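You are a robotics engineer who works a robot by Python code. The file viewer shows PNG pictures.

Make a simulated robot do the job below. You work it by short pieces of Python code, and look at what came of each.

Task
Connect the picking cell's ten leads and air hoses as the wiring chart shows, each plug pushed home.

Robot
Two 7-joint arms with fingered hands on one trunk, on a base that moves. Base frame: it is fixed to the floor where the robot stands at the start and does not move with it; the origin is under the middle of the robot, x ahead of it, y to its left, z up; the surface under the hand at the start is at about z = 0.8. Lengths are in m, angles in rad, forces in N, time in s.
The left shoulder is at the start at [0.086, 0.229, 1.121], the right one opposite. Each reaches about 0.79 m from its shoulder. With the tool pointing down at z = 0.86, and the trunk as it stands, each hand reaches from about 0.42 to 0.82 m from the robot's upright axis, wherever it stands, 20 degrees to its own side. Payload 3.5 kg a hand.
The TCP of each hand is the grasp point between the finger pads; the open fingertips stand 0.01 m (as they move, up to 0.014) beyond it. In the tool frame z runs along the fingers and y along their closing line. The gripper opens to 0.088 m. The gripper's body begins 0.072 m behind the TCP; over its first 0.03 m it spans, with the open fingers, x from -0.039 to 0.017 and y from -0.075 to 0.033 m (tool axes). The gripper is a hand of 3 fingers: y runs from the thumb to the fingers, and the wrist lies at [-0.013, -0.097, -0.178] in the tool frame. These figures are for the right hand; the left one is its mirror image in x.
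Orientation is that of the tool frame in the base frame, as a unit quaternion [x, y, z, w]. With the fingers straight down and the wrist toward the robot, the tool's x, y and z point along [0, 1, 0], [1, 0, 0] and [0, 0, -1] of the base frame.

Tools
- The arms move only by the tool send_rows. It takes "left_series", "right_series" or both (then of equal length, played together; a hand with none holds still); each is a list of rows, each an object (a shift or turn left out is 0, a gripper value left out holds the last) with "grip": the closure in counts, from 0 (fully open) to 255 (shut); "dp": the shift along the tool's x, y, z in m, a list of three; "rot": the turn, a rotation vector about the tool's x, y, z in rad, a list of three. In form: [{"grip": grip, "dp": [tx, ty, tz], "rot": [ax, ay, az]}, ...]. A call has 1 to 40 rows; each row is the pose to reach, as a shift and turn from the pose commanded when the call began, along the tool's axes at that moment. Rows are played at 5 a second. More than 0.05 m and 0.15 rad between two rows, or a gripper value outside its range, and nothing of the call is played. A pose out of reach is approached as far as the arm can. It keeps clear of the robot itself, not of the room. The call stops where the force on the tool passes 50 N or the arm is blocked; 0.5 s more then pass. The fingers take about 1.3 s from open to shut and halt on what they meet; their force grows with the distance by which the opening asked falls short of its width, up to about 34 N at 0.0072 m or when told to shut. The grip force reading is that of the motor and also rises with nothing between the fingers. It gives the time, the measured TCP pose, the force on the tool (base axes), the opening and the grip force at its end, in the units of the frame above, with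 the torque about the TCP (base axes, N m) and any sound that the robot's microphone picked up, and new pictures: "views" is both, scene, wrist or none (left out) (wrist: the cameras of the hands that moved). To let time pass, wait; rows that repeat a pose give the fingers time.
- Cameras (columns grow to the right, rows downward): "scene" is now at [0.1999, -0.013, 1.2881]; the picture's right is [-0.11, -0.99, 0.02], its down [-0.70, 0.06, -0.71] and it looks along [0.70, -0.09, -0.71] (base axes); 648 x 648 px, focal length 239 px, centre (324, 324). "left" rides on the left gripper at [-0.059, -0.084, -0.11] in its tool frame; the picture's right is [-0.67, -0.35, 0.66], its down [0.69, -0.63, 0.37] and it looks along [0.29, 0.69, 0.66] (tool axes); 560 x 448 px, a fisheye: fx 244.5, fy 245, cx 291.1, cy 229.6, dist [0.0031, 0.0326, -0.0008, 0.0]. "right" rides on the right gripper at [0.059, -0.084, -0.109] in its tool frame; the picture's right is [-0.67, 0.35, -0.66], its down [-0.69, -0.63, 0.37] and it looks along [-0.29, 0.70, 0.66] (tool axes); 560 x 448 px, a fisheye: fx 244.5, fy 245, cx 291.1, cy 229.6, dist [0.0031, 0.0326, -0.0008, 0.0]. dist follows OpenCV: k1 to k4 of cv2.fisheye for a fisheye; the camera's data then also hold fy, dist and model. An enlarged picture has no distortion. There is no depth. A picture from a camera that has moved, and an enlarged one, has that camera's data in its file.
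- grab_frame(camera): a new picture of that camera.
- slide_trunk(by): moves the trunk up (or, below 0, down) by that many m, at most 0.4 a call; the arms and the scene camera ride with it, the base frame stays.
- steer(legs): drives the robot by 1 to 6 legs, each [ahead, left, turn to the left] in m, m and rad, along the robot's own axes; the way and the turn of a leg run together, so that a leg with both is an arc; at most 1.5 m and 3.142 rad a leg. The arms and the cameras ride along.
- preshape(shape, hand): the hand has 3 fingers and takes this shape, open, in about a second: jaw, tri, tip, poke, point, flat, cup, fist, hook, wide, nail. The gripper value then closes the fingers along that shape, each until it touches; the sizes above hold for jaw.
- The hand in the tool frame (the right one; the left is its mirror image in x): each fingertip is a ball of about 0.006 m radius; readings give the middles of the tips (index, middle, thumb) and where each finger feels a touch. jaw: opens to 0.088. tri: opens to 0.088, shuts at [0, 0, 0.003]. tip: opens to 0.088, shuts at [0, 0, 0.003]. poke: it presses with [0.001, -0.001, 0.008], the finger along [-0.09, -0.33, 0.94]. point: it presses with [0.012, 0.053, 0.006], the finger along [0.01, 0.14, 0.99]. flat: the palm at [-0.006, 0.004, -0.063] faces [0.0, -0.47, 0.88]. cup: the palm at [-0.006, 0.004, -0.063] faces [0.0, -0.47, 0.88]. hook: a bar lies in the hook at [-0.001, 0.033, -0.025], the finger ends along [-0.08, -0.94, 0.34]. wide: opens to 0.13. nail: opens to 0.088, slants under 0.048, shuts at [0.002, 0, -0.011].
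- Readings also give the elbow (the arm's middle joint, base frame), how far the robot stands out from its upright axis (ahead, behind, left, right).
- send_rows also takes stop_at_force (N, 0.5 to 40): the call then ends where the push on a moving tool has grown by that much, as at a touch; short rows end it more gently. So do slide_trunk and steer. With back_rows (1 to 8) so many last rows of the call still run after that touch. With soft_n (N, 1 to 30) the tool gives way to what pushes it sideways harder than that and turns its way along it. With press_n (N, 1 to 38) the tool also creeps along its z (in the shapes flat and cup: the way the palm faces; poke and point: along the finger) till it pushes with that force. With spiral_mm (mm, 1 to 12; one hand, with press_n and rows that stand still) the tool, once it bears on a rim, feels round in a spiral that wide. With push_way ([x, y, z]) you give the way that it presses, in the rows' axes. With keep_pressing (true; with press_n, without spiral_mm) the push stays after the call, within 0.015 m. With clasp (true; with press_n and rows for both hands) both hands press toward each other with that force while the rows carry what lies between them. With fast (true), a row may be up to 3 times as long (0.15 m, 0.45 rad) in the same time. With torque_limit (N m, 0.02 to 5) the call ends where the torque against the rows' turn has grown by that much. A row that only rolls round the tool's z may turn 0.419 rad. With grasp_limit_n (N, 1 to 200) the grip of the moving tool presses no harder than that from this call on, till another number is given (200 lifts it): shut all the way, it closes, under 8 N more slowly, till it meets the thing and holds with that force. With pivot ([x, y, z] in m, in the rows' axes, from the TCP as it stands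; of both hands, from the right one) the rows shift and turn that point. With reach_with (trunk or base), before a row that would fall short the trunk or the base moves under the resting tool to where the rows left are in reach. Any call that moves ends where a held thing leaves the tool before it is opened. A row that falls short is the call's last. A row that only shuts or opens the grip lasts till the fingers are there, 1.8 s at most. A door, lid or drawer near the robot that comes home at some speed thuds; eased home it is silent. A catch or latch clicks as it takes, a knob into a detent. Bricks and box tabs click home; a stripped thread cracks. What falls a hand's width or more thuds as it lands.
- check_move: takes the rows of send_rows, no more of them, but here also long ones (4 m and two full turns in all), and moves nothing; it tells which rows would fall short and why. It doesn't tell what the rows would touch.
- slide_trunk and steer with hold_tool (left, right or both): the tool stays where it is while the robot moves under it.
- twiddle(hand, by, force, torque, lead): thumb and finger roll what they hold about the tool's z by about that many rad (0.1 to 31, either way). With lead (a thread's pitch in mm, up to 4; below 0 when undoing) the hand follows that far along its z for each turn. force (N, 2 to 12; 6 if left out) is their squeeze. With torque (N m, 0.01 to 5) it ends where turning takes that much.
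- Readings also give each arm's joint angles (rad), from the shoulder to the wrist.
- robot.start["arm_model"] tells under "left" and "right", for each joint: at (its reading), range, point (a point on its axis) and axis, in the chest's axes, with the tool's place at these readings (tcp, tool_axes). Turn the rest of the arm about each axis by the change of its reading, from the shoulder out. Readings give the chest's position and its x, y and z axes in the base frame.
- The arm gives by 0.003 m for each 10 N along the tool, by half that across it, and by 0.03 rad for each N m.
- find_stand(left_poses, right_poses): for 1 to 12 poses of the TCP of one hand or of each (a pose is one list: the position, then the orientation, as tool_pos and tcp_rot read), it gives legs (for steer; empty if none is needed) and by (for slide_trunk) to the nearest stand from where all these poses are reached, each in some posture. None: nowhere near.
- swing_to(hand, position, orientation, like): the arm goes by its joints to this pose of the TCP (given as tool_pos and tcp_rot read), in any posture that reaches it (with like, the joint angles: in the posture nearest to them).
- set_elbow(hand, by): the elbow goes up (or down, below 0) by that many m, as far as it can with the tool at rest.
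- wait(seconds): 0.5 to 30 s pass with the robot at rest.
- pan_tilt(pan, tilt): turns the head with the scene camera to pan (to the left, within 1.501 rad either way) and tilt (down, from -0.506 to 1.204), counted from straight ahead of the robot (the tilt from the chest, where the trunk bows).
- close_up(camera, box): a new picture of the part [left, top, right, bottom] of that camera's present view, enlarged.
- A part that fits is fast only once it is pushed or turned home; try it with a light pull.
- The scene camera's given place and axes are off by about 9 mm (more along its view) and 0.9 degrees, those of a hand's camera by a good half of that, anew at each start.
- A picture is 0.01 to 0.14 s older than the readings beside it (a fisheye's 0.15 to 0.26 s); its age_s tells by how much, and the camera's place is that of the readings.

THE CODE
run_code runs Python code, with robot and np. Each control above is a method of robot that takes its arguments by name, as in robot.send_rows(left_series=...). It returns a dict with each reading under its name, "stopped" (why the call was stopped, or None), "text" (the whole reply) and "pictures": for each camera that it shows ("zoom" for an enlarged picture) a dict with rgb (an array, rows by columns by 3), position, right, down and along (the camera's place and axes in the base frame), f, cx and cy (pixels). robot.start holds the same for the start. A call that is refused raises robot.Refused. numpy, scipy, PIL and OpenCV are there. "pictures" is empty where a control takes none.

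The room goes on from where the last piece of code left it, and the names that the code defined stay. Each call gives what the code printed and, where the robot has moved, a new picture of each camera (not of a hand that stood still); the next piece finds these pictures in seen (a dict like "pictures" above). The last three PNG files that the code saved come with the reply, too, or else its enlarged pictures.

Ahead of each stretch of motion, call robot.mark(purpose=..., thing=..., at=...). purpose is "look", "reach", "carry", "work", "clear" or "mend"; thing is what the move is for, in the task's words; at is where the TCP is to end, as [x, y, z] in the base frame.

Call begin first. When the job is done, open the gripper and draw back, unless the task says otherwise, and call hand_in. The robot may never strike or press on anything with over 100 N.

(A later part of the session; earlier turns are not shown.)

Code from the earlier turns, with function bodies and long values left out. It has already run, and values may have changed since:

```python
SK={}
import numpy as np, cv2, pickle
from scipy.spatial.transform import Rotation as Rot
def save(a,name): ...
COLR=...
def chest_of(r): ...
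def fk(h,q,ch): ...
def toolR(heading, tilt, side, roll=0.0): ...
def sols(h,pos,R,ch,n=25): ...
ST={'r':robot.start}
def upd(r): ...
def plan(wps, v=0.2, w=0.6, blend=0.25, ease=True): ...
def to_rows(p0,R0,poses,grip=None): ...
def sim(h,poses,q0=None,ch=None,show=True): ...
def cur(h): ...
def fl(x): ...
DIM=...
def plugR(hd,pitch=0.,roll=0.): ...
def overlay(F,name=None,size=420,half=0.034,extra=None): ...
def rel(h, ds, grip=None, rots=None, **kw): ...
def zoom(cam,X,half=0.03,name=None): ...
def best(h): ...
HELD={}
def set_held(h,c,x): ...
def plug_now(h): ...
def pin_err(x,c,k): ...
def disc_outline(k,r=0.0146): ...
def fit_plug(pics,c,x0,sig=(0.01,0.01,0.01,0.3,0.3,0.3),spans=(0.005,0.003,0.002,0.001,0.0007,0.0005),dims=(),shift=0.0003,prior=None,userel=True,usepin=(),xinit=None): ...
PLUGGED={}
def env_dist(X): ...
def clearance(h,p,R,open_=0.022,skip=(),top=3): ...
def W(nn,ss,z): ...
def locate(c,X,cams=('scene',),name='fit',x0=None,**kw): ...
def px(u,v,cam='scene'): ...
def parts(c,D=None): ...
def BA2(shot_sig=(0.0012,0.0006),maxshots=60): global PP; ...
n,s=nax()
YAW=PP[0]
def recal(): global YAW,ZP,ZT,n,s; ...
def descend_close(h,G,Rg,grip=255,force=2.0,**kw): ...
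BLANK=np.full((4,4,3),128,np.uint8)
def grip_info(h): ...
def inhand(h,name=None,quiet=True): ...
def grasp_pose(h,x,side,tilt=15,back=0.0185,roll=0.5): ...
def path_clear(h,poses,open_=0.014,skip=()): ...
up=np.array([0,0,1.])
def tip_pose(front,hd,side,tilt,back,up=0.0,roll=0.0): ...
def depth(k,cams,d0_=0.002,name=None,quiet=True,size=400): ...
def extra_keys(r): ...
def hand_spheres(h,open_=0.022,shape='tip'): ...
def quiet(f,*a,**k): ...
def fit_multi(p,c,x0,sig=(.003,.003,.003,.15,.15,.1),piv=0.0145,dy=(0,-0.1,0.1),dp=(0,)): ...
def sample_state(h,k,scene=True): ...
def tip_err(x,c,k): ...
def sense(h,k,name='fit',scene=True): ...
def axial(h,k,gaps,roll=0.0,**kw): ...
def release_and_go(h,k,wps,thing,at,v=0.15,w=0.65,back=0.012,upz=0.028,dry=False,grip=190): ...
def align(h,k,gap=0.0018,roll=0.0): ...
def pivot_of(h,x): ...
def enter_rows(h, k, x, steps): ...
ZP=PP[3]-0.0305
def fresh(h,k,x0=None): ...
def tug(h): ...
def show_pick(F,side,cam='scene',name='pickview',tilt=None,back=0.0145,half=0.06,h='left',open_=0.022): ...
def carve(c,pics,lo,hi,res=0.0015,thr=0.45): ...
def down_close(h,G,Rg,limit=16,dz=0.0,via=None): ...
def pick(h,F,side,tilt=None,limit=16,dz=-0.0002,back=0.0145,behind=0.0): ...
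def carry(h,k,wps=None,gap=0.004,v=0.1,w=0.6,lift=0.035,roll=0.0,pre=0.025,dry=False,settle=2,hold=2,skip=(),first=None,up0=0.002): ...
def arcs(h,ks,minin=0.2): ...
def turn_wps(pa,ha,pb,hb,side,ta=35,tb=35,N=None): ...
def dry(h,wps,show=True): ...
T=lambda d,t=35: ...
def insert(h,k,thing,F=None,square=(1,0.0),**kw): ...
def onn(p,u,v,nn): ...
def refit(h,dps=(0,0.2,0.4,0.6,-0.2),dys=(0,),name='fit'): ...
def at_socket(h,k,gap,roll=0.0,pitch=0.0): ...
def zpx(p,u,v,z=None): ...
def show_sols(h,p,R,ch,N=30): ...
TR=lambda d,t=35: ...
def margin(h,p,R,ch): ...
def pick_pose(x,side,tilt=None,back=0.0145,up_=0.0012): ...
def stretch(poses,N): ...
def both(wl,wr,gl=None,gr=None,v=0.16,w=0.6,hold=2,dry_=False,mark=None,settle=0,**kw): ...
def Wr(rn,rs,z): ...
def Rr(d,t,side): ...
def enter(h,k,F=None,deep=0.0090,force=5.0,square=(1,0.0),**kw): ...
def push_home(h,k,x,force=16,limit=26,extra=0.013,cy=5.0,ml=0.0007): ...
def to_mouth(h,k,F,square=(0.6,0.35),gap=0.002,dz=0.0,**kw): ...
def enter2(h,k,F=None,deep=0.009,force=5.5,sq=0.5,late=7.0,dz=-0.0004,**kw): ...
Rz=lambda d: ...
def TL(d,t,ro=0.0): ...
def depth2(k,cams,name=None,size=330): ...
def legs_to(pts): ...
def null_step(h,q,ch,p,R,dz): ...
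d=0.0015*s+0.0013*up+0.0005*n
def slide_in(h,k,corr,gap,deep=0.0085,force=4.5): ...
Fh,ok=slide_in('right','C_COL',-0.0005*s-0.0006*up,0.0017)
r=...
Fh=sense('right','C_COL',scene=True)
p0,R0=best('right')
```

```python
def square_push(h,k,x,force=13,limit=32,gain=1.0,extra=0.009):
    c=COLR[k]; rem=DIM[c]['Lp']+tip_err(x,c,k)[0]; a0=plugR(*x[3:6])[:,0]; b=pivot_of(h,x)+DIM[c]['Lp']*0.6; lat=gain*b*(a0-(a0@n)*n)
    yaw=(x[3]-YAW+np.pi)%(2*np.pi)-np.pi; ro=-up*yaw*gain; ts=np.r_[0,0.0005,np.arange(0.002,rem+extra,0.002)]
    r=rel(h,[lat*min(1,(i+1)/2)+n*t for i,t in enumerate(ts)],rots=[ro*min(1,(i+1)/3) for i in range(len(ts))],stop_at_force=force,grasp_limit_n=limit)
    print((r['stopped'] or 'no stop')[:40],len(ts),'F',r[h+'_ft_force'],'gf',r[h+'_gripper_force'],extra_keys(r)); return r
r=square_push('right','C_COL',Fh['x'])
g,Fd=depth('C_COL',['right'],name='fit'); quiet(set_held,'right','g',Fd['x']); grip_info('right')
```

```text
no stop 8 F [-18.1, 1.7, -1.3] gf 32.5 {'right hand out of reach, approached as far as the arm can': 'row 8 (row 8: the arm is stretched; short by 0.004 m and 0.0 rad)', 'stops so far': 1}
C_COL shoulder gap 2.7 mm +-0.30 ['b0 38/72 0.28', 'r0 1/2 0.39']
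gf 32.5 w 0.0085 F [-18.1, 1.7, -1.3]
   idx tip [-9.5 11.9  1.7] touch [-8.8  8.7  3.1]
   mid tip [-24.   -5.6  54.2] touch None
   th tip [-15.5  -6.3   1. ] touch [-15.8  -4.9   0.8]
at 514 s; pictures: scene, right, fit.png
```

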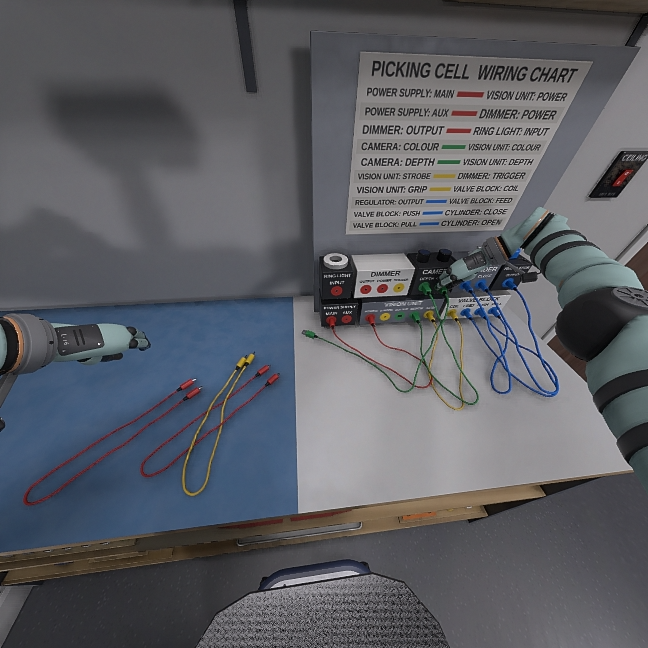

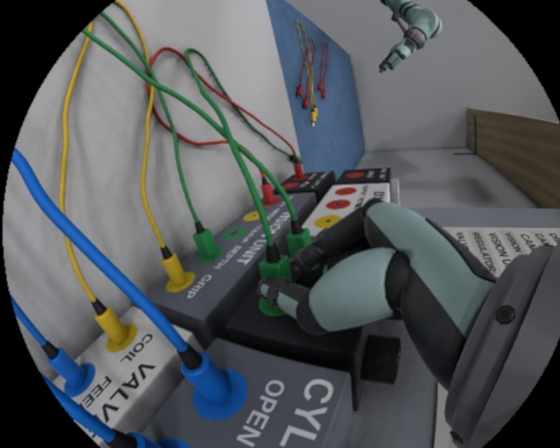

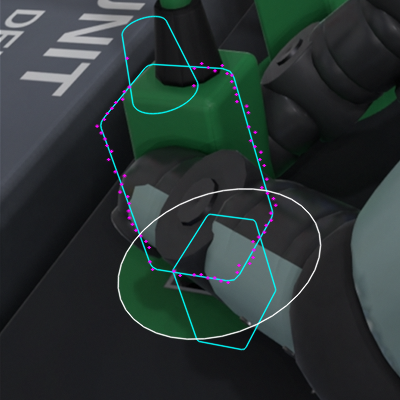

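```python
pw=quiet(zoom,'right',SK['C_COL']-0.018*n,0.028); ps_=quiet(zoom,'scene',SK['C_COL']-0.018*n,0.028); Fs=[]
for g_ in (0.002,0.005):
  for dy in (-0.12,0,0.1):
    Fs.append(fit_plug([pw,ps_],'g',np.r_[SK['C_COL']-g_*n,YAW+dy,0,0],sig=(.004,.004,.004,.15,.15,.1),spans=(0.004,0.003,0.002,0.001,0.0007,0.0005),shift=0.0006))
F=max(Fs,key=lambda F:F['score']); print(pin_err(F['x'],'g','C_COL'),F['inl']); overlay(F,'fit',size=420,half=0.028,extra=[disc_outline('C_COL')]); quiet(set_held,'right','g',F['x']); grip_info('right')
print(ST['r']['right_fingertips'],ST['r']['right_joint angles'],ST['r']['right_ft_torque']); print(np.array([n,s,up])@best('right')[1])
```

```text
tip gap -9.7 right 0.7 up 0.0 mm; yaw -5.5 pitch -2.6 roll -0.2 ['b0 39/40 0.03', 'r0 46/46 0.05', 'b1 40/44 0.05', 'r1 32/32 0.06']
gf 32.5 w 0.0085 F [-18.1, 1.7, -1.3]
   idx tip [-9.1 10.3  0.6] touch [-8.2  7.3  2. ]
   mid tip [-24.8  -9.   52.1] touch None
   th tip [-13.1  -8.4  -0.4] touch [-13.6  -7.1  -0.7]
[[0.0015, 0.0131, 0.0042], [-0.0076, -0.0023, -0.0501], [0.0098, -0.0038, 0.0008]] [1.616, 0.894, -1.347, 0.23, -1.25, 1.836, 0.298] [-0.04, 0.08, 0.27]
[[-0.8634 -0.1766  0.4726]
 [ 0.1602 -0.9842 -0.0751]
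 [-0.4784 -0.0108 -0.8781]]
at 514 s; pictures: fit.png
```

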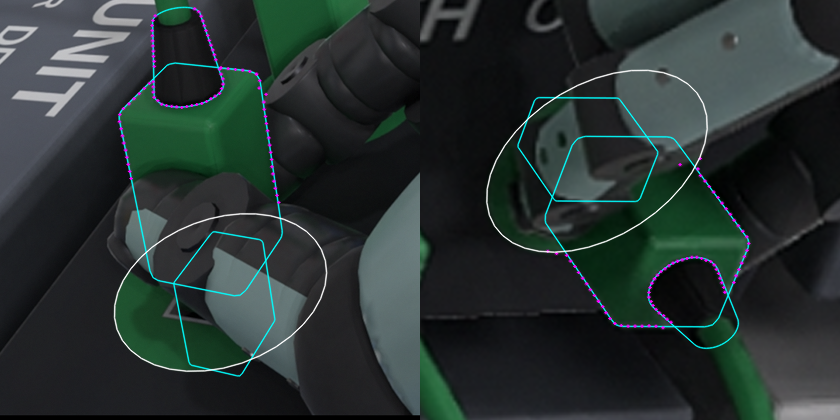

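```python
robot.mark(purpose='mend',thing='green plug stuck half way in CAMERA: COLOUR',at=fl(SK['C_COL']-0.035*n+[0,0,0.02]))
r=rel('right',[-0.006*n,-0.011*n,-0.012*n-0.003*s],grip=[255,255,194]); print(r['stopped'],r['right_ft_force'],r['right_fingertips'])
p0,R0=best('right'); Gh,Rh=tip_pose(SK['C_COL']-0.0043*n,YAW,1,33,0.019); Rh=Rz(7)@Rh; hov=Gh+[0,0,0.024]-0.008*n
poses=plan([(p0,R0),(p0+[0,0,0.016]-0.004*n,R0),(hov,Rh)],0.05,0.5)
r=upd(robot.send_rows(right_series=to_rows(p0,R0,poses+[poses[-1]]))); print(r['stopped'],extra_keys(r),r['right_joint angles'])
r=upd(robot.steer(legs=legs_to([(0.15,0.0,0)]),hold_tool='right')); print(r['stopped'],r['robot x, y, heading'],r['right_joint angles'])
g,Fd,im=depth2('C_COL',['right','scene']); save(im,'fit')
```

```text
None [1.1, -1.7, 0.1] [[0.0002, 0.014, 0.0033], [-0.0076, -0.0023, -0.0501], [0.009, -0.0097, 0.0021]]
fix r184 [-1.  -2.  -1.  -0.5  1.1 -0.1] ['OPEN', 'COIL', 'FEED', 'V_GRIP', 'D_POW', 'D_OUT'] rms 0.12
None {'stops so far': 1} [1.496, 1.276, -1.236, 0.965, -1.091, 1.393, 0.721]
None [-0.0216, -0.1452, -0.155] [1.637, 1.061, -1.302, 1.375, -1.292, 0.927, 1.489]
C_COL gap 4.2 mm  yaw -4.6 pitch -0.2 ['b0 59/59 0.03', 'r0 29/30 0.07', 'b1 56/70 0.05', 'r1 40/40 0.13']
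at 522 s; pictures: scene, right, left, fit.png
```

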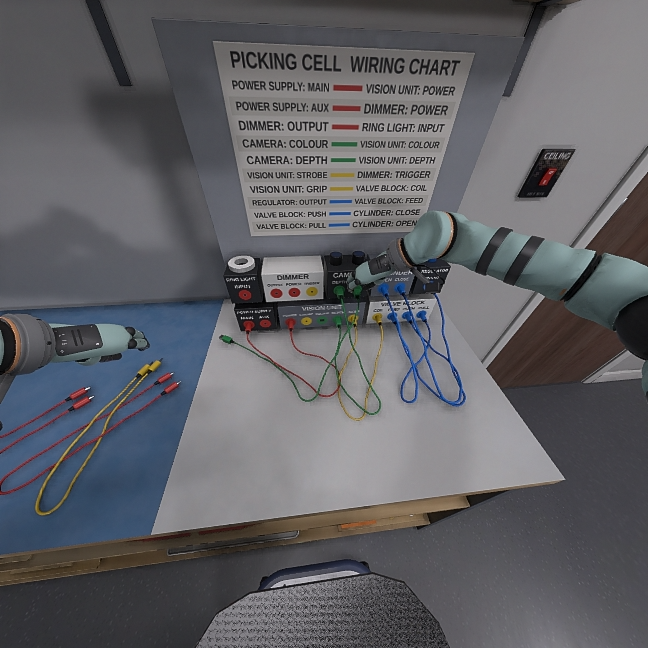

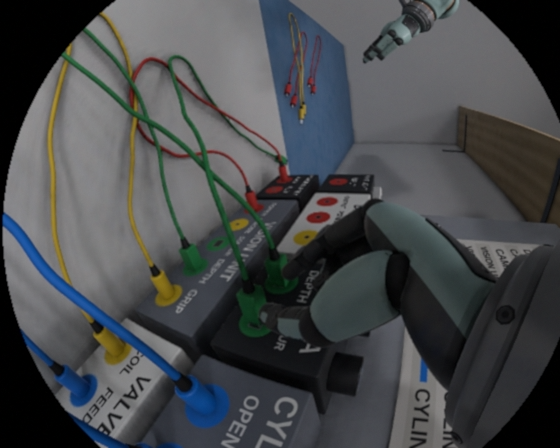

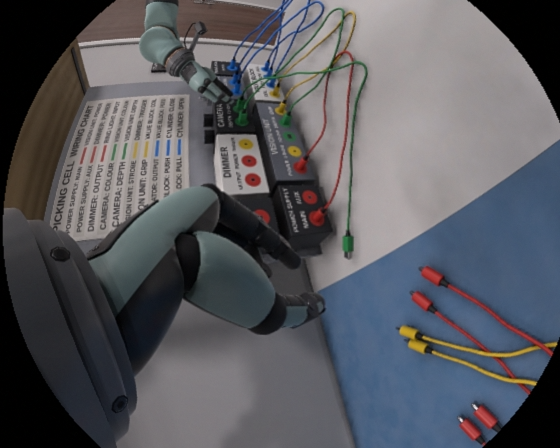

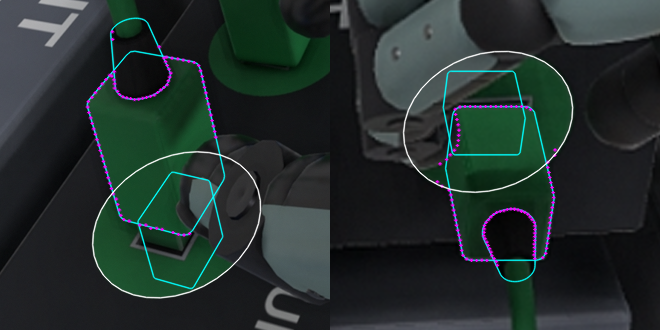

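```python
def regrip(h,k,x,yaw_deg=8,tilt=32,back=0.018,limit=24,dz=0.0):
    side=1 if h=='right' else -1; c_=x[:3]-back*plugR(*x[3:6])[:,0]; Rh=toolR(YAW+np.radians(side*yaw_deg),np.radians(tilt),side); Gh=c_+[0,0,dz]-Rh@np.array([0,-0.0005,0.003])
    p0,R0=best(h); print('clear',clearance(h,Gh,Rh,0.022,top=3))
    poses=plan([(p0,R0),(Gh+[0,0,0.012],Rh),(Gh,Rh)],0.04,0.4,blend=0.1); rows=to_rows(p0,R0,poses); rows+=[dict(rows[-1]),dict(rows[-1],grip=255),dict(rows[-1],grip=255)]
    r=upd(robot.send_rows(**{h+'_series':rows},grasp_limit_n=limit)); print(r['stopped'],r[h+'_fingertips'])
    F=fit_multi(quiet(zoom,h,x[:3]-0.011*n,0.028),COLR[k],x); quiet(set_held,h,COLR[k],F['x']); print('  ',pin_err(F['x'],COLR[k],k),F['inl']); grip_info(h); return F
Fh=regrip('right','C_COL',Fd['x']); overlay(Fh,'fit',size=380,half=0.028,extra=[disc_outline('C_COL')]);
```

```text
clear [('dip', 'plug_C_DEP', 6), ('pip', 'plug_C_DEP', 9), ('idx', 'plug_C_DEP', 12)]
None [[0.0008, 0.009, 0.0035], [-0.0068, -0.0022, -0.0451], [0.0011, -0.0113, 0.0027]]
   tip gap -9.4 right 0.7 up 0.2 mm; yaw -3.2 pitch 0.0 roll 0.2 ['b0 38/38 0.03', 'r0 33/35 0.08']
gf 23.9 w 0.008 F [1.1, -1.3, 0.0]
   idx tip [-19.3  10.6  -0.5] touch [-19.1   7.6  -0.5]
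   mid tip [-36.2  -4.1  44.7] touch None
   th tip [-16.1  -9.5   0. ] touch [-16.2  -6.5   0.5]
at 525 s; pictures: scene, right, fit.png
```

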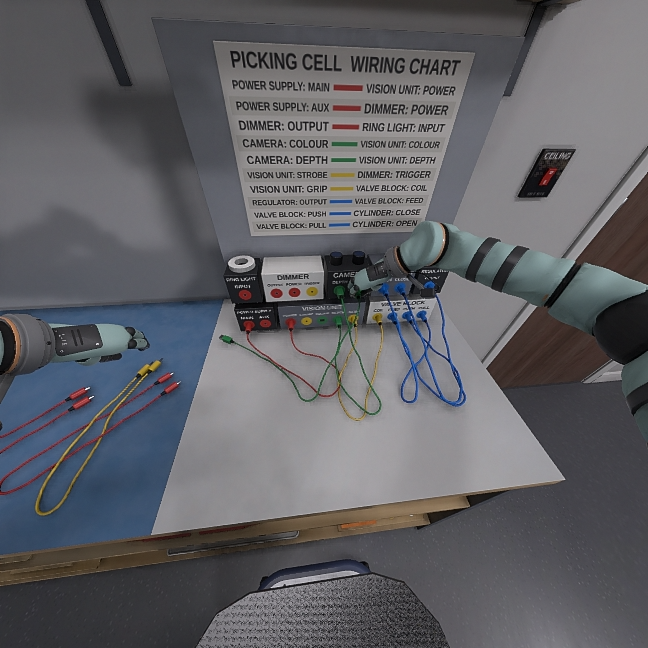

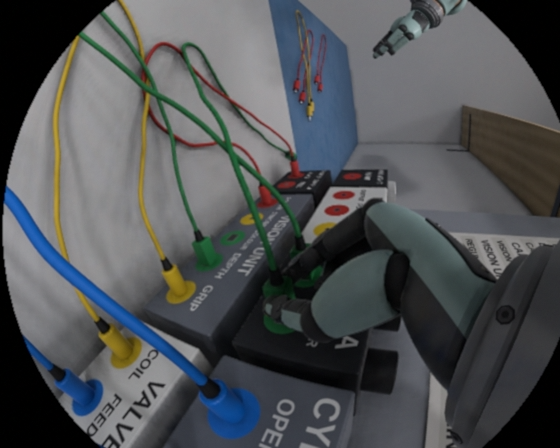

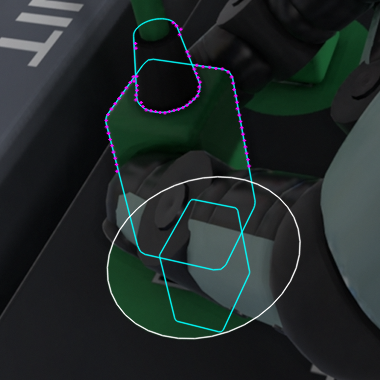

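```python
robot.mark(purpose='work',thing='push the green plug into CAMERA: COLOUR',at=fl(SK['C_COL']-0.018*n))
r=push_home('right','C_COL',Fh['x'],force=20,limit=32,cy=2.5,ml=0.001)
g,Fd=depth('C_COL',['right'],name='fit'); quiet(set_held,'right','g',Fd['x']); grip_info('right'); print(r['right_fingertips'])
```

```text
no stop F [-16.4, 0.9, 2.5] gf 32.0 {'heard': 'snap', 'stops so far': 1}
C_COL shoulder gap 0.1 mm +-0.28 ['b0 39/41 0.04', 'r0 36/37 0.06']
gf 32.0 w 0.0077 F [-16.4, 0.9, 2.5]
   idx tip [-15.3  10.2   1.4] touch [-14.9   7.4   1.6]
   mid tip [-33.4  -5.7  49.6] touch None
   th tip [-16.4  -9.3   1.2] touch [-16.   -6.7  -0.7]
[[0.001, 0.01, 0.003], [-0.0067, -0.0016, -0.0491], [0.006, -0.0087, 0.0003]]
at 527 s; pictures: scene, right, fit.png
```

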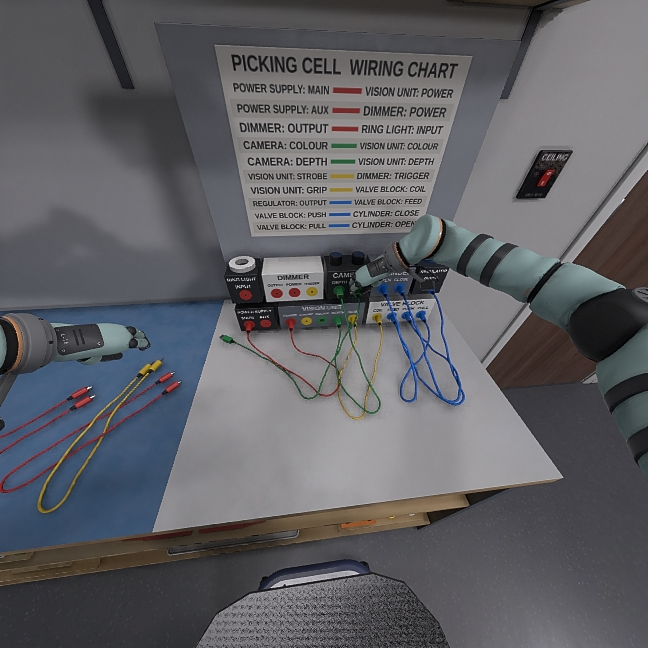

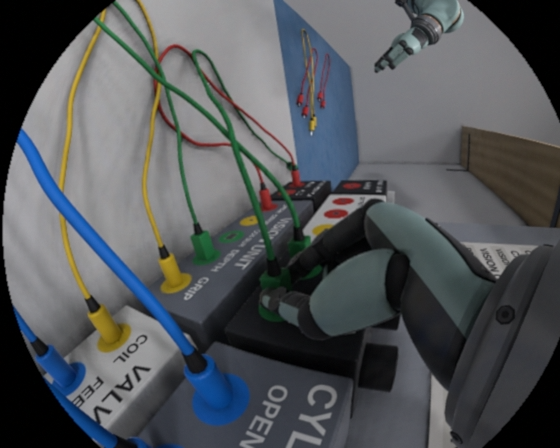

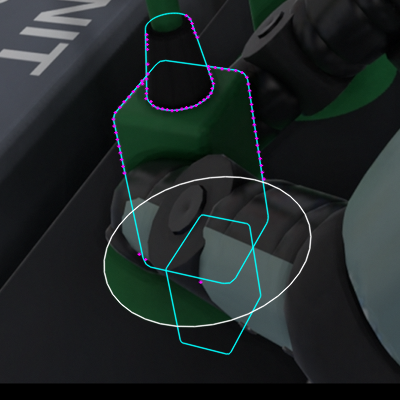

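```python
PLUGGED['C_COL']='G2a'; tug('right'); depth('C_COL',['right'])
Fg2=locate('g',px(228,339),('scene','left'),name='fit',dims=())
xg2=Fg2['x'].copy(); xg2[2]=ZP; xg2[4:]=0; G_,R_=pick_pose(xg2,-1,33); print(clearance('left',G_,R_,0.024,top=5))
show_pick(Fg2,-1,name='a',half=0.08)
pz=quiet(zoom,'scene',W(0.58,0.12,0.83),0.22); save(pz['rgb'],'b')
```

```text
tug 2.8 N {'stops so far': 1}
C_COL shoulder gap 0.5 mm +-0.28 ['b0 39/42 0.05', 'r0 33/36 0.09']
fix s189 [ 0.  -0.2 -0.1  0.1  0.  -0. ] ['D_POW', 'D_TRIG', 'D_OUT', 'V_STR', 'V_POW', 'V_COL', 'AUX'] rms 0.14
fix l189 [ 1.  -1.2  0.4 -0.8 -0.8  1.1] ['D_OUT', 'MAIN', 'AUX', 'D_POW', 'D_TRIG', 'C_DEP', 'V_DEP'] rms 0.18
front [ 0.6863 -0.0475  0.8055] hd,pitch,roll [49.  -0.4 -0.5] sd [0.34 0.21 0.31] [0.2 0.2 0.5] inl ['b0 78/78 0.07', 'r0 31/43 0.07', 'b1 80/80 0.06', 'r1 44/44 0.04'] sh [[-0.8, 0.5], [-0.2, -0.6]]
  n 0.685 s -0.062 hd rel 58.1
[('pip', 'units', -10), ('mcp', 'plug_MAIN', 4), ('mcp', 'units', 5), ('dip', 'units', 5), ('pip', 'plug_MAIN', 7)]
at 528 s; pictures: scene, fit.png, a.png, b.png
```

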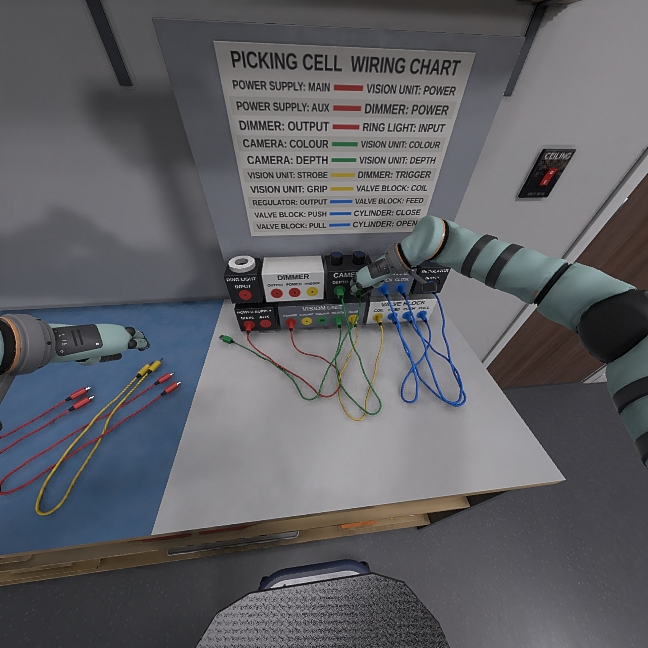

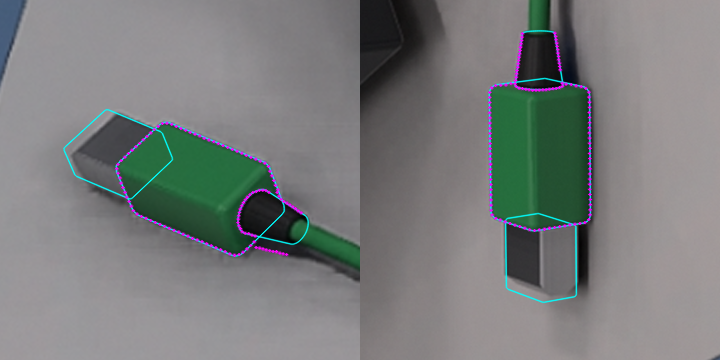

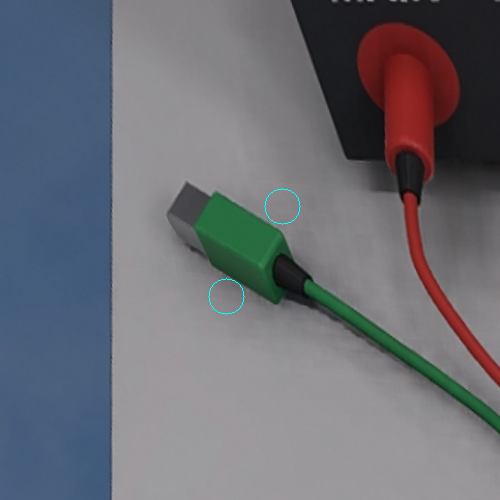

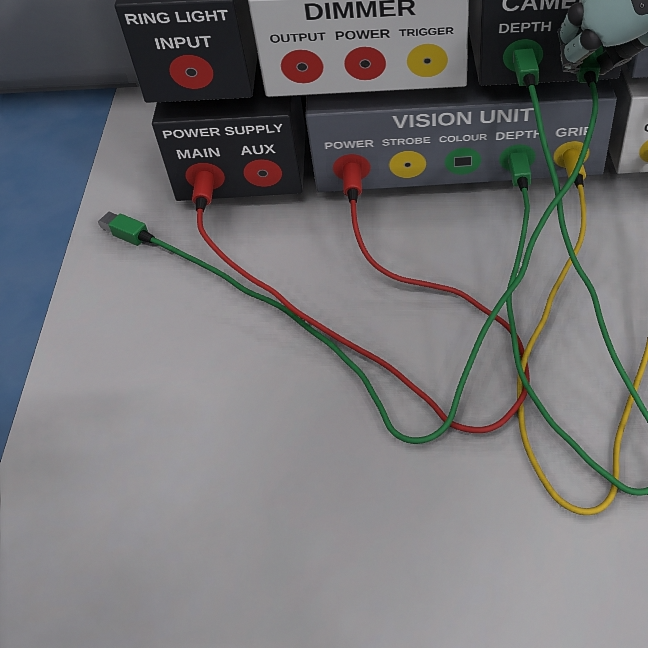

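```python
d=env_dist(np.array([W(0.72,-0.05,0.84),W(0.68,0.03,0.86)])); print({k:np.round(v,4) for k,v in d.items()} if isinstance(d,dict) else d)
pc_=quiet(zoom,'left',W(0.70,-0.02,0.83),0.06); save(pc_['rgb'],'a')
for back in (0.0145,0.011,0.008,0.005):
  for tl in (18,25,32):
    out=[]
    for dh in (-12,0,10):
        c_=xg2[:3]-back*plugR(xg2[3])[:,0]; Rh=toolR(xg2[3]+np.radians(dh),np.radians(tl),-1); Gh=c_+[0,0,0.002]-Rh@np.array([0,-0.0005,0.003])-0.0015*Rh[:,1]
        cl=[t for t in clearance('left',Gh,Rh,0.020,top=4) if t[1]!='table'][0]; out.append(cl)
    print(back,tl,out)
print([(t[0],np.round(t[1],3),t[2]) for t in hand_spheres('left',0.02)][:8] if isinstance(hand_spheres('left',0.02),list) else hand_spheres('left',0.02))
```

```text
{'table': array([0.0392, 0.0592]), 'units': array([0.0326, 0.0179]), 'knobs': array([0.1554, 0.133 ]), 'board': array([0.0459, 0.0859]), 'wall': array([0.13, 0.17]), 'shelf': array([0.5 , 0.48]), 'plug_V_GRIP': array([0.3428, 0.2628]), 'plug_COIL': array([0.4137, 0.3336]), 'plug_PULL': array([0.5455, 0.4655]), 'plug_V_POW': array([0.1675, 0.0881]), 'plug_MAIN': array([0.0572, 0.0206]), 'plug_V_DEP': array([0.2989, 0.2189]), 'plug_C_DEP': array([0.3114, 0.2284]), 'plug_PUSH': array([0.5016, 0.4215]), 'plug_FEED': array([0.4576, 0.3776]), 'plug_REG': array([0.5439, 0.4612]), 'plug_CLOSE': array([0.4653, 0.3824]), 'plug_OPEN': array([0.4224, 0.3394]), 'plug_C_COL': array([0.3536, 0.2704])}
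0.0145 18 [('pip', 'units', -3), ('pip', 'units', -8), ('pip', 'units', -3)]
0.0145 25 [('pip', 'units', -1), ('pip', 'units', -9), ('pip', 'units', -6)]
0.0145 32 [('pip', 'units', 1), ('pip', 'units', -7), ('pip', 'units', -8)]
0.011 18 [('pip', 'units', -5), ('pip', 'units', -5), ('pip', 'units', 0)]
0.011 25 [('pip', 'units', -3), ('pip', 'units', -7), ('pip', 'units', -3)]
0.011 32 [('pip', 'units', -1), ('pip', 'units', -9), ('pip', 'units', -6)]
0.008 18 [('pip', 'units', -6), ('pip', 'units', -2), ('mcp', 'units', 1)]
0.008 25 [('pip', 'units', -5), ('pip', 'units', -5), ('pip', 'units', 0)]
0.008 32 [('pip', 'units', -3), ('pip', 'units', -7), ('pip', 'units', -3)]
0.005 18 [('pip', 'units', -4), ('pip', 'units', 1), ('mcp', 'units', 2)]
0.005 25 [('pip', 'units', -5), ('pip', 'units', -2), ('mcp', 'units', 0)]
0.005 32 [('pip', 'units', -4), ('pip', 'units', -4), ('pip', 'units', 0)]
(['idx', 'mid', 'th', 'pip', 'pip', 'dip', 'dip', 'mcp', 'mcp', 'th2', 'th3', 'th4', 'palm', 'palm', 'wrist', 'cam', 'flange', 'flange', 'flange', 'flange', 'flange', 'flange', 'flange', 'flange', 'flange', 'flange', 'flange', 'flange', 'flange', 'flange', 'flange', 'flange', 'flange', 'flange', 'flange', 'flange', 'flange', 'flange', 'flange', 'flange'], array([[-0.0005,  0.015 ,  0.003 ],
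       [ 0.007 , -0.003 , -0.04  ],
       [-0.    , -0.015 ,  0.002 ],
       [-0.006 ,  0.037 , -0.026 ],
       [ 0.01  ,  0.026 , -0.028 ],
       [-0.001 ,  0.022 , -0.01  ],
       [ 0.009 ,  0.008 , -0.026 ],
       [-0.008 ,  0.02  , -0.055 ],
       [ 0.01  ,  0.02  , -0.055 ],
       [-0.    , -0.022 , -0.013 ],
       [ 0.003 , -0.029 , -0.036 ],
       [ 0.007 , -0.024 , -0.062 ],
       [ 0.002 ,  0.004 , -0.072 ],
       [ 0.005 , -0.02  , -0.088 ],
       [ 0.013 , -0.097 , -0.178 ],
       [-0.062 , -0.091 , -0.116 ],
       [-0.018 , -0.0609, -0.1301],
       [-0.0141, -0.0493, -0.1388],
       [-0.0035, -0.0408, -0.1452],
       [ 0.011 , -0.0377, -0.1475],
       [ 0.0255, -0.0408, -0.1452],
       [ 0.0361, -0.0493, -0.1388],
       [ 0.04  , -0.0609, -0.1301],
       [ 0.0361, -0.0725, -0.1213],
       [ 0.0255, -0.0809, -0.1149],
       [ 0.011 , -0.0841, -0.1126],
       [-0.0035, -0.0809, -0.1149],
       [-0.0141, -0.0725, -0.1213],
       [-0.018 , -0.0458, -0.1101],
       [-0.0141, -0.0342, -0.1188],
       [-0.0035, -0.0258, -0.1252],
       [ 0.011 , -0.0227, -0.1275],
       [ 0.0255, -0.0258, -0.1252],
       [ 0.0361, -0.0342, -0.1188],
       [ 0.04  , -0.0458, -0.1101],
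       [ 0.0361, -0.0574, -0.1014],
       [ 0.0255, -0.0659, -0.095 ],
       [ 0.011 , -0.069 , -0.0926],
       [-0.0035, -0.0659, -0.095 ],
       [-0.0141, -0.0574, -0.1014]]), array([0.006 , 0.006 , 0.0065, 0.008 , 0.008 , 0.0075, 0.0075, 0.01  , 0.01  , 0.009 , 0.013 , 0.016 , 0.02  , 0.021 , 0.052 , 0.022 , 0.004 , 0.004 , 0.004 , 0.004 , 0.004 , 0.004 , 0.004 , 0.004 ,
       0.004 , 0.004 , 0.004 , 0.004 , 0.004 , 0.004 , 0.004 , 0.004 , 0.004 , 0.004 , 0.004 , 0.004 , 0.004 , 0.004 , 0.004 , 0.004 ]))
at 528 s; pictures: a.png
```

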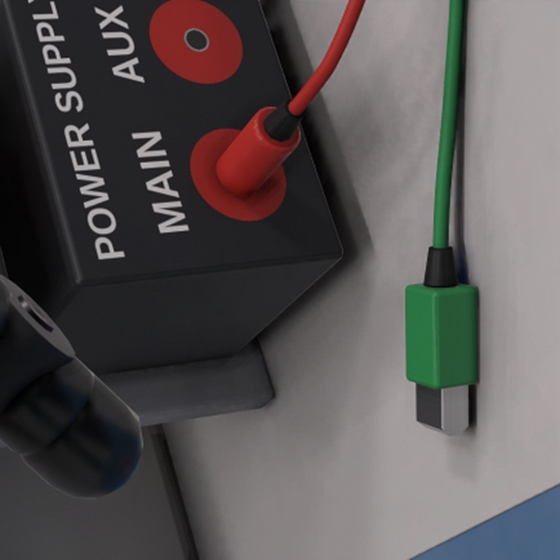

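```python
res=[]
for back in (0.0145,0.017,0.019):
  for tl in (30,35,40,45):
    for dh in (-8,-12,-16,-20,-25):
      for ro in (0,-0.08):
        c_=xg2[:3]-back*plugR(xg2[3])[:,0]; hd=xg2[3]+np.radians(dh); Rh=Rot.from_rotvec(plugR(hd)[:,0]*ro).as_matrix()@toolR(hd,np.radians(tl),-1); Gh=c_+[0,0,0.0015]-Rh@np.array([0,-0.0005,0.003])-0.001*Rh[:,1]
        cl=[t for t in clearance('left',Gh,Rh,0.021,top=6) if t[1]!='table'][:2]; res.append((cl[0][2],back,tl,dh,ro,cl))
res.sort(key=lambda t:-t[0])
for t in res[:25]: print(t)
```

```text
(5, 0.0145, 30, -20, -0.08, [('pip', 'plug_MAIN', 5), ('pip', 'units', 6)])
(4, 0.0145, 30, -16, -0.08, [('pip', 'units', 4), ('pip', 'plug_MAIN', 5)])
(4, 0.0145, 30, -20, 0, [('pip', 'plug_MAIN', 4), ('pip', 'units', 5)])
(4, 0.0145, 30, -25, -0.08, [('pip', 'plug_MAIN', 4), ('pip', 'units', 8)])
(4, 0.0145, 35, -16, 0, [('pip', 'plug_MAIN', 4), ('pip', 'units', 4)])
(4, 0.0145, 35, -16, -0.08, [('pip', 'plug_MAIN', 4), ('pip', 'units', 5)])
(4, 0.0145, 35, -20, -0.08, [('pip', 'plug_MAIN', 4), ('pip', 'units', 8)])
(4, 0.0145, 35, -25, -0.08, [('pip', 'plug_MAIN', 4), ('pip', 'units', 10)])
(3, 0.0145, 30, -25, 0, [('pip', 'plug_MAIN', 3), ('pip', 'units', 6)])
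(3, 0.0145, 35, -20, 0, [('pip', 'plug_MAIN', 3), ('pip', 'units', 6)])
(3, 0.0145, 35, -25, 0, [('pip', 'plug_MAIN', 3), ('pip', 'units', 7)])
(3, 0.0145, 40, -16, -0.08, [('pip', 'plug_MAIN', 3), ('mcp', 'plug_MAIN', 4)])
(3, 0.0145, 40, -20, 0, [('mcp', 'plug_MAIN', 3), ('pip', 'plug_MAIN', 3)])
(3, 0.0145, 40, -20, -0.08, [('pip', 'plug_MAIN', 3), ('mcp', 'plug_MAIN', 6)])
(3, 0.0145, 40, -25, 0, [('pip', 'plug_MAIN', 3), ('mcp', 'plug_MAIN', 6)])
(3, 0.0145, 40, -25, -0.08, [('pip', 'plug_MAIN', 3), ('mcp', 'plug_MAIN', 9)])
(3, 0.0145, 45, -20, -0.08, [('pip', 'plug_MAIN', 3), ('mcp', 'plug_MAIN', 4)])
(3, 0.0145, 45, -25, 0, [('pip', 'plug_MAIN', 3), ('mcp', 'plug_MAIN', 4)])
(3, 0.0145, 45, -25, -0.08, [('pip', 'plug_MAIN', 3), ('mcp', 'plug_MAIN', 8)])
(3, 0.017, 30, -16, -0.08, [('pip', 'plug_MAIN', 3), ('pip', 'units', 5)])
(3, 0.017, 30, -20, -0.08, [('pip', 'plug_MAIN', 3), ('pip', 'units', 7)])
(3, 0.017, 35, -12, -0.08, [('pip', 'plug_MAIN', 3), ('pip', 'units', 3)])
(2, 0.0145, 30, -16, 0, [('pip', 'units', 2), ('pip', 'plug_MAIN', 4)])
(2, 0.0145, 35, -12, -0.08, [('pip', 'units', 2), ('pip', 'plug_MAIN', 5)])
(2, 0.0145, 40, -12, -0.08, [('mcp', 'plug_MAIN', 2), ('pip', 'units', 3)])
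at 528 s; pictures: none, as the robot has not moved
```

```python
def nudge_pose(x,back=0.0135,dh=-20,tl=30,ro=-0.08,zup=0.0032):
    c_=x[:3]-back*plugR(x[3])[:,0]; hd=x[3]+np.radians(dh); Rh=Rot.from_rotvec(plugR(hd)[:,0]*ro).as_matrix()@toolR(hd,np.radians(tl),-1)
    return c_+[0,0,zup]-Rh@np.array([0,-0.0005,0.003])-0.001*Rh[:,1]*[1,1,0],Rh
Gn,Rn=nudge_pose(xg2); print(path_clear('left',[(Gn+[0,0,z],Rn) for z in np.arange(0,0.06,0.005)],0.023))
pr,Rr_=best('right')
wr=[(pr+[0,0,0.026]-0.014*n,Rr_),(W(0.59,0.36,1.0),TR(0,33)),(W(0.48,0.47,0.99),TR(-15,35))]
wl=[(Gn+[0,0,0.07]-0.03*n-0.015*s,Rn),(Gn+[0,0,0.025]-0.004*n-0.004*s,Rn)]
both(wl,wr,192,190,v=0.15,dry_=True); save(BLANK,'b')
```

```text
[(5, 'pip', 'plug_MAIN'), (5, 'pip', 'units'), (9, 'dip', 'units'), (15, 'mcp', 'plug_MAIN')]
left 12 [(10, 'pip', 'units'), (16, 'dip', 'units'), (17, 'pip', 'plug_MAIN')]
0 [ 0.65  1.45 -0.15  2.27 -2.22  1.25  2.46] elb [0.24 0.34 1.06] 0.0 0.0
4 [ 0.85  1.16 -0.43  2.05 -2.52  1.3   2.51] elb [0.3  0.29 1.01] 0.0 0.0
8 [ 0.96  0.88 -0.57  1.7  -2.68  1.21  2.55] elb [0.34 0.23 0.97] 0.0 0.0
11 [ 0.97  0.78 -0.6   1.54 -2.7   1.1   2.53] elb [0.34 0.2  0.95] 0.0 0.0
right 12 [(2, 'idx', 'plug_C_COL'), (2, 'th', 'plug_C_COL'), (8, 'th', 'units')]
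0 [ 1.6   0.97 -1.26  1.17 -1.22  1.07  1.2 ] elb [ 0.27 -0.58  1.11] 0.0 0.0
4 [ 1.61  1.35 -1.27  1.69 -1.33  0.88  1.67] elb [ 0.19 -0.65  1.15] 0.0 0.0
8 [ 1.52  1.77 -1.27  2.08 -1.38  0.7   1.93] elb [ 0.07 -0.68  1.18] 0.0 0.0
11 [ 1.44  1.98 -1.27  2.21 -1.32  0.59  1.94] elb [ 0.01 -0.68  1.19] 0.0 0.001
every row is in reach
left fingertips at the last pose, as now bent (base frame): [[0.681, -0.068, 0.836], [0.656, -0.054, 0.876], [0.664, -0.037, 0.834]]
right fingertips at the last pose, as now bent (base frame): [[0.403, -0.53, 0.987], [0.377, -0.532, 1.035], [0.391, -0.546, 0.986]]
at 528 s; pictures: scene
```

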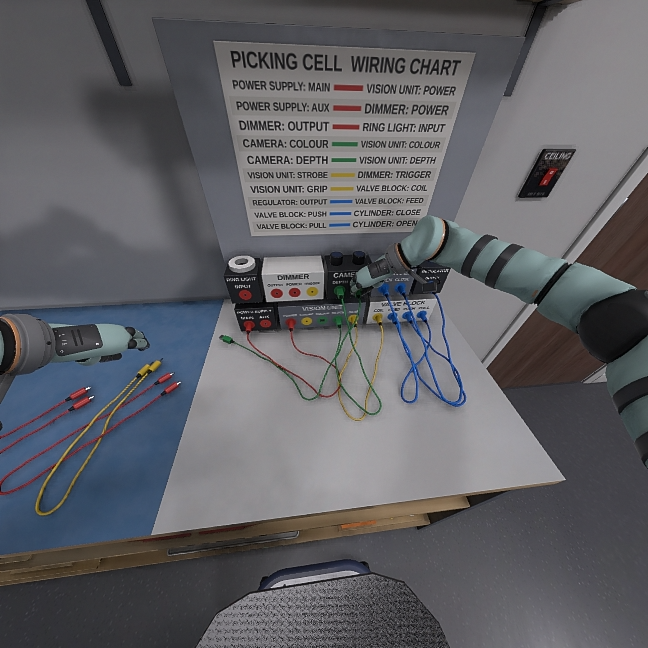

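```python
pl,Rl=best('left'); yv=Rn[:,1]*[1,1,0]; yv/=np.linalg.norm(yv)
x_=xg2.copy(); x_[:3]=xg2[:3]-0.016*yv; 
for hh in (58,66,72):
    x_[3]=YAW+np.radians(hh); Gp,Rp=pick_pose(x_,-1,33); print(hh,clearance('left',Gp,Rp,0.022,top=2))
    poses=plan([(pl,Rl)]+wl+[(Gn,Rn),(Gn-0.022*yv,Rn),(Gp,Rp)],0.15,0.6); dry('left',poses)
sim('left',poses)
```

```text
58 [('pip', 'units', 3), ('mcp', 'plug_MAIN', 14)]
left hand would fall short: row 14, 15, 16 (row 14: joint 5, 7 at its end (1 is at the shoulder); short by 0.002 m and 0.052 rad; another posture of the arm reaches the last pose; with reach_with the robot looks for a place from which the rows are in reach)
66 [('pip', 'units', 1), ('mcp', 'plug_MAIN', 13)]
left hand would fall short: row 14, 15, 16, 17 (row 14: joint 5, 7 at its end (1 is at the shoulder); short by 0.002 m and 0.07 rad; another posture of the arm reaches the last pose; with reach_with the robot looks for a place from which the rows are in reach)
72 [('pip', 'units', 3), ('mcp', 'units', 9)]
left hand would fall short: row 14, 15, 16, 17, 18 (row 14: joint 5, 7 at its end (1 is at the shoulder); short by 0.001 m and 0.07 rad; another posture of the arm reaches the last pose; with reach_with the robot looks for a place from which the rows are in reach)
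0 [ 0.65  1.45 -0.15  2.27 -2.22  1.25  2.46] elb [0.24 0.34 1.06] 0.0 0.0
4 [ 0.87  1.13 -0.46  2.01 -2.54  1.3   2.52] elb [0.31 0.29 1.  ] 0.0 0.0
8 [ 0.97  0.84 -0.59  1.63 -2.69  1.17  2.54] elb [0.34 0.21 0.96] 0.0 0.0
12 [ 1.04  0.87 -0.84  1.56 -2.83  1.07  2.91] elb [0.35 0.21 0.97] 0.0 0.001
16 [ 1.3   0.74 -0.99  1.25 -2.83  1.36  2.97] elb [0.39 0.15 1.01] 0.03 0.18
17 [ 1.32  0.72 -1.    1.21 -2.83  1.38  2.97] elb [0.39 0.14 1.01] 0.032 0.189
at 528 s; pictures: scene
```

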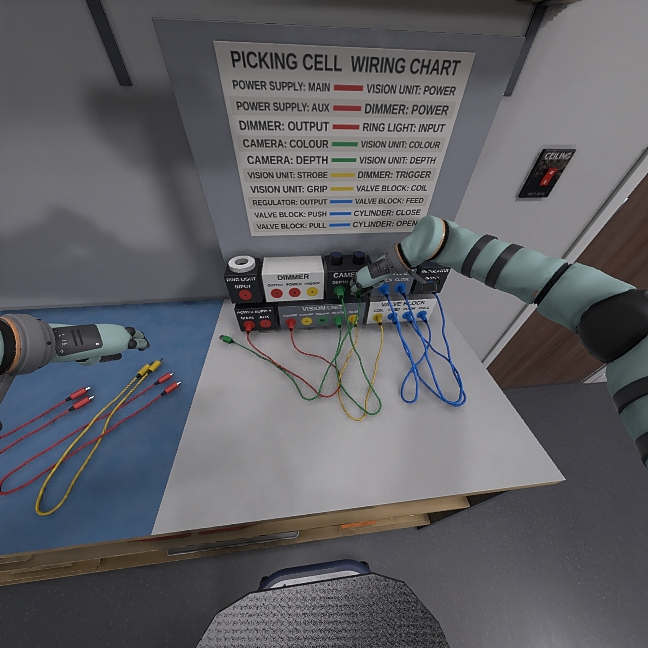

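```python
np.set_printoptions(precision=2)
chn=chest_of(ST['r']); q0=np.array(ST['r']['left_joint angles']); print(q0); pc,Rc=cur('left'); res=[]
for P_,Rt in [(Gn+[0,0,0.08]-0.06*n-0.03*s,Rn),(W(0.56,-0.1,0.95),T(30,32))]:
  for q,P in sols('left',P_,Rt,chn,50):
    if q[5]>0 or P[3][2]<0.97: continue
    tr=[fk('left',q0+(q-q0)*u,chn) for u in np.linspace(0,1,15)]
    dev=np.array([o[0]-(pc+(P_-pc)*u) for o,u in zip(tr,np.linspace(0,1,15))]); i=np.argmax(np.linalg.norm(dev,axis=1))
    res.append((np.linalg.norm(dev[i]),np.array([dev[i]@n,dev[i]@s,dev[i][2]]),q,P_,Rt,path_clear('left',[(o[0],o[1]) for o in tr],0.024)[:2],P[3][2]))
res.sort(key=lambda t:t[0])
for t in res[:8]: print(round(t[0],3),t[1],t[2],round(t[3]@n,2),t[5],round(t[6],2))
np.set_printoptions(precision=4)
```

```text
[ 0.59  1.48 -0.1   2.3  -2.19  1.23  2.46]
0.175 [-0.03  0.14  0.1 ] [ 1.56  1.3  -1.49  1.87  1.04 -0.72  0.51] 0.62 [(57, 'idx', 'units'), (59, 'dip', 'units')] 1.13
0.186 [-0.02  0.14  0.12] [ 1.49  1.51 -1.26  2.09  1.37 -0.86  0.17] 0.56 [(100, 'idx', 'units'), (105, 'dip', 'units')] 1.15
0.187 [-0.03  0.15  0.11] [ 1.69  1.52 -1.5   2.09  1.34 -0.76  0.2 ] 0.56 [(102, 'idx', 'units'), (108, 'dip', 'units')] 1.17
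0.195 [0.01 0.09 0.17] [ 0.97  1.06 -0.65  1.86  1.17 -1.17  0.2 ] 0.62 [(51, 'pip', 'units'), (57, 'dip', 'units')] 1.0
0.197 [0.01 0.08 0.18] [ 0.96  1.05 -0.62  1.85  1.17 -1.18  0.19] 0.62 [(52, 'pip', 'units'), (58, 'dip', 'units')] 1.0
0.198 [0.01 0.08 0.18] [ 0.95  1.04 -0.61  1.85  1.17 -1.19  0.18] 0.62 [(52, 'pip', 'units'), (59, 'dip', 'units')] 0.99
0.199 [-0.07  0.18  0.03] [ 2.12  1.17 -2.27  1.86  0.59 -0.41  1.11] 0.62 [(66, 'idx', 'plug_MAIN'), (69, 'pip', 'units')] 1.22
0.201 [-0.07  0.19  0.02] [ 2.14  1.16 -2.3   1.86  0.56 -0.4   1.15] 0.62 [(65, 'idx', 'plug_MAIN'), (69, 'pip', 'units')] 1.22
at 528 s; pictures: none, as the robot has not moved
```

```python
poses=plan([(pr,Rr_)]+wr,0.16,0.6); rows=to_rows(pr,Rr_,poses,190)
robot.mark(purpose='clear',thing='green plug in CAMERA: COLOUR',at=fl(wr[-1][0]))
upd(robot.send_rows(right_series=[{'grip':190}])); HELD.pop('right',None)
r=upd(robot.send_rows(right_series=rows)); print(r['stopped'])
t=res[0]; robot.mark(purpose='reach',thing='other end of the green lead',at=fl(Gn))
r=upd(robot.swing_to(hand='left',position=fl(t[3]),orientation=fl(Rot.from_matrix(t[4]).as_quat()),like=fl(t[2]))); print(r['stopped'],r['left_joint angles'])
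pl,Rl=cur('left'); poses=plan([(pl,Rl),(Gn+[0,0,0.025]-0.004*n-0.004*s,Rn)],0.1,0.5)
r=upd(robot.send_rows(left_series=to_rows(pl,Rl,poses+[poses[-1]]*2,193))); print(r['stopped'],r['left_joint angles'],r['left_fingertips'])
Fg2=locate('g',None,('left',),x0=xg2,name='fit')
```

```text
None
None [1.522, 1.306, -1.454, 1.883, 1.037, -0.728, 0.492]
None [1.471, 1.059, -1.464, 1.571, 0.986, -0.644, 0.429] [[0.0003, 0.0174, 0.0039], [0.0073, -0.0046, -0.0398], [-0.0001, -0.018, 0.0034]]
fix l193 [ 0.4 -1.  -0.  -2.1 -0.5  0.3] ['RING', 'MAIN', 'AUX', 'D_OUT', 'D_POW', 'V_POW', 'V_STR'] rms 0.21
front [ 0.6846 -0.0471  0.8068] hd,pitch,roll [49.6  0.1  0.3] sd [0.23 0.28 0.28] [0.3 0.2 0.5] inl ['b0 80/80 0.02', 'r0 46/47 0.04'] sh [[0.1, 0.0]]
  n 0.683 s -0.062 hd rel 58.7
at 539 s; pictures: scene, right, left, fit.png
```

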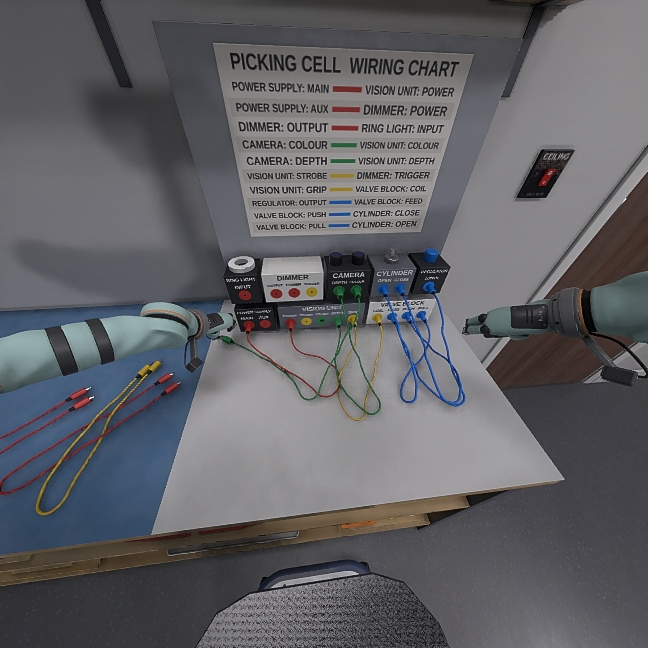

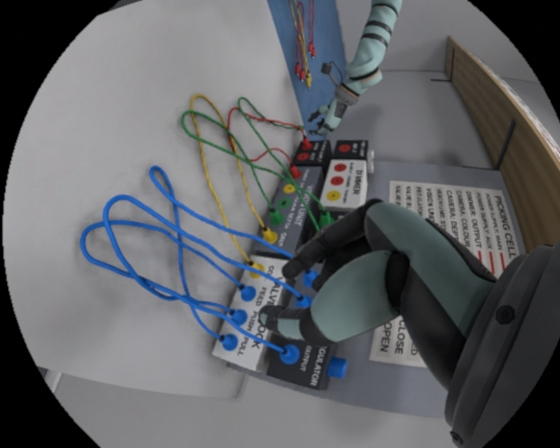

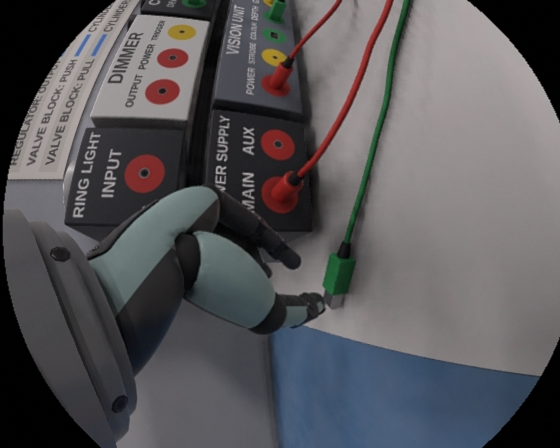

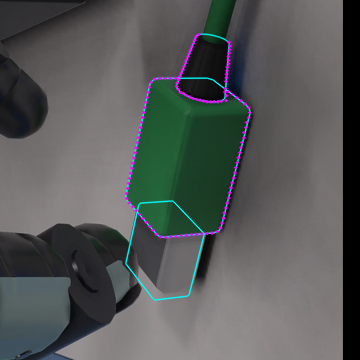

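```python
Gn,Rn=nudge_pose(Fg2['x'],ro=0.0,zup=0.0019); print(clearance('left',Gn,Rn,0.024,top=3))
lv=plugR(Fg2['x'][3])[:,1]; pl,Rl=best('left'); Rq=toolR(YAW+np.radians(52),np.radians(33),-1)
poses=plan([(pl,Rl),(Gn+[0,0,0.014],Rn),(Gn,Rn)],0.04,0.4,blend=0.1)+plan([(Gn,Rn),(Gn+0.028*lv,Rn)],0.04,0.4)+plan([(Gn+0.028*lv,Rn),(Gn+0.0245*lv+[0,0,0.004],Rq)],0.04,0.4)
print(len(poses),path_clear('left',poses,0.024))
robot.mark(purpose='work',thing='slide the green plug out from the corner of the power supply',at=fl(poses[-1][0]))
r=upd(robot.send_rows(left_series=to_rows(pl,Rl,poses+[poses[-1]]*2),stop_at_force=5)); print(r['stopped'],r['left_ft_force'],r.get('left_touch'))
x_=Fg2['x'].copy(); x_[:3]+=0.025*lv
Fs=[]
pw=quiet(zoom,'left',x_[:3]-0.012*plugR(x_[3])[:,0],0.032)
F=fit_multi(pw,'g',x_,dy=(0,-0.25,0.25)); overlay(F,'fit',size=400); Fg3=F; print(F['inl'],F['x'][:3]@n,F['x'][:3]@s,F['x'][2],np.degrees(F['x'][3:]-[YAW,0,0]))
```

```text
[('pip', 'plug_MAIN', 4), ('pip', 'units', 5), ('dip', 'units', 9)]
17 [(4, 'pip', 'plug_MAIN'), (5, 'pip', 'units'), (9, 'dip', 'units'), (10, 'mcp', 'plug_MAIN')]
None [-0.7, -0.3, 0.9] None
['b0 60/61 0.02', 'r0 48/48 0.03'] 0.6588004655181026 -0.07532357230473957 0.8065420411560316 [69.5807 -0.0081 -0.3068]
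at 543 s; pictures: scene, left, fit.png
```

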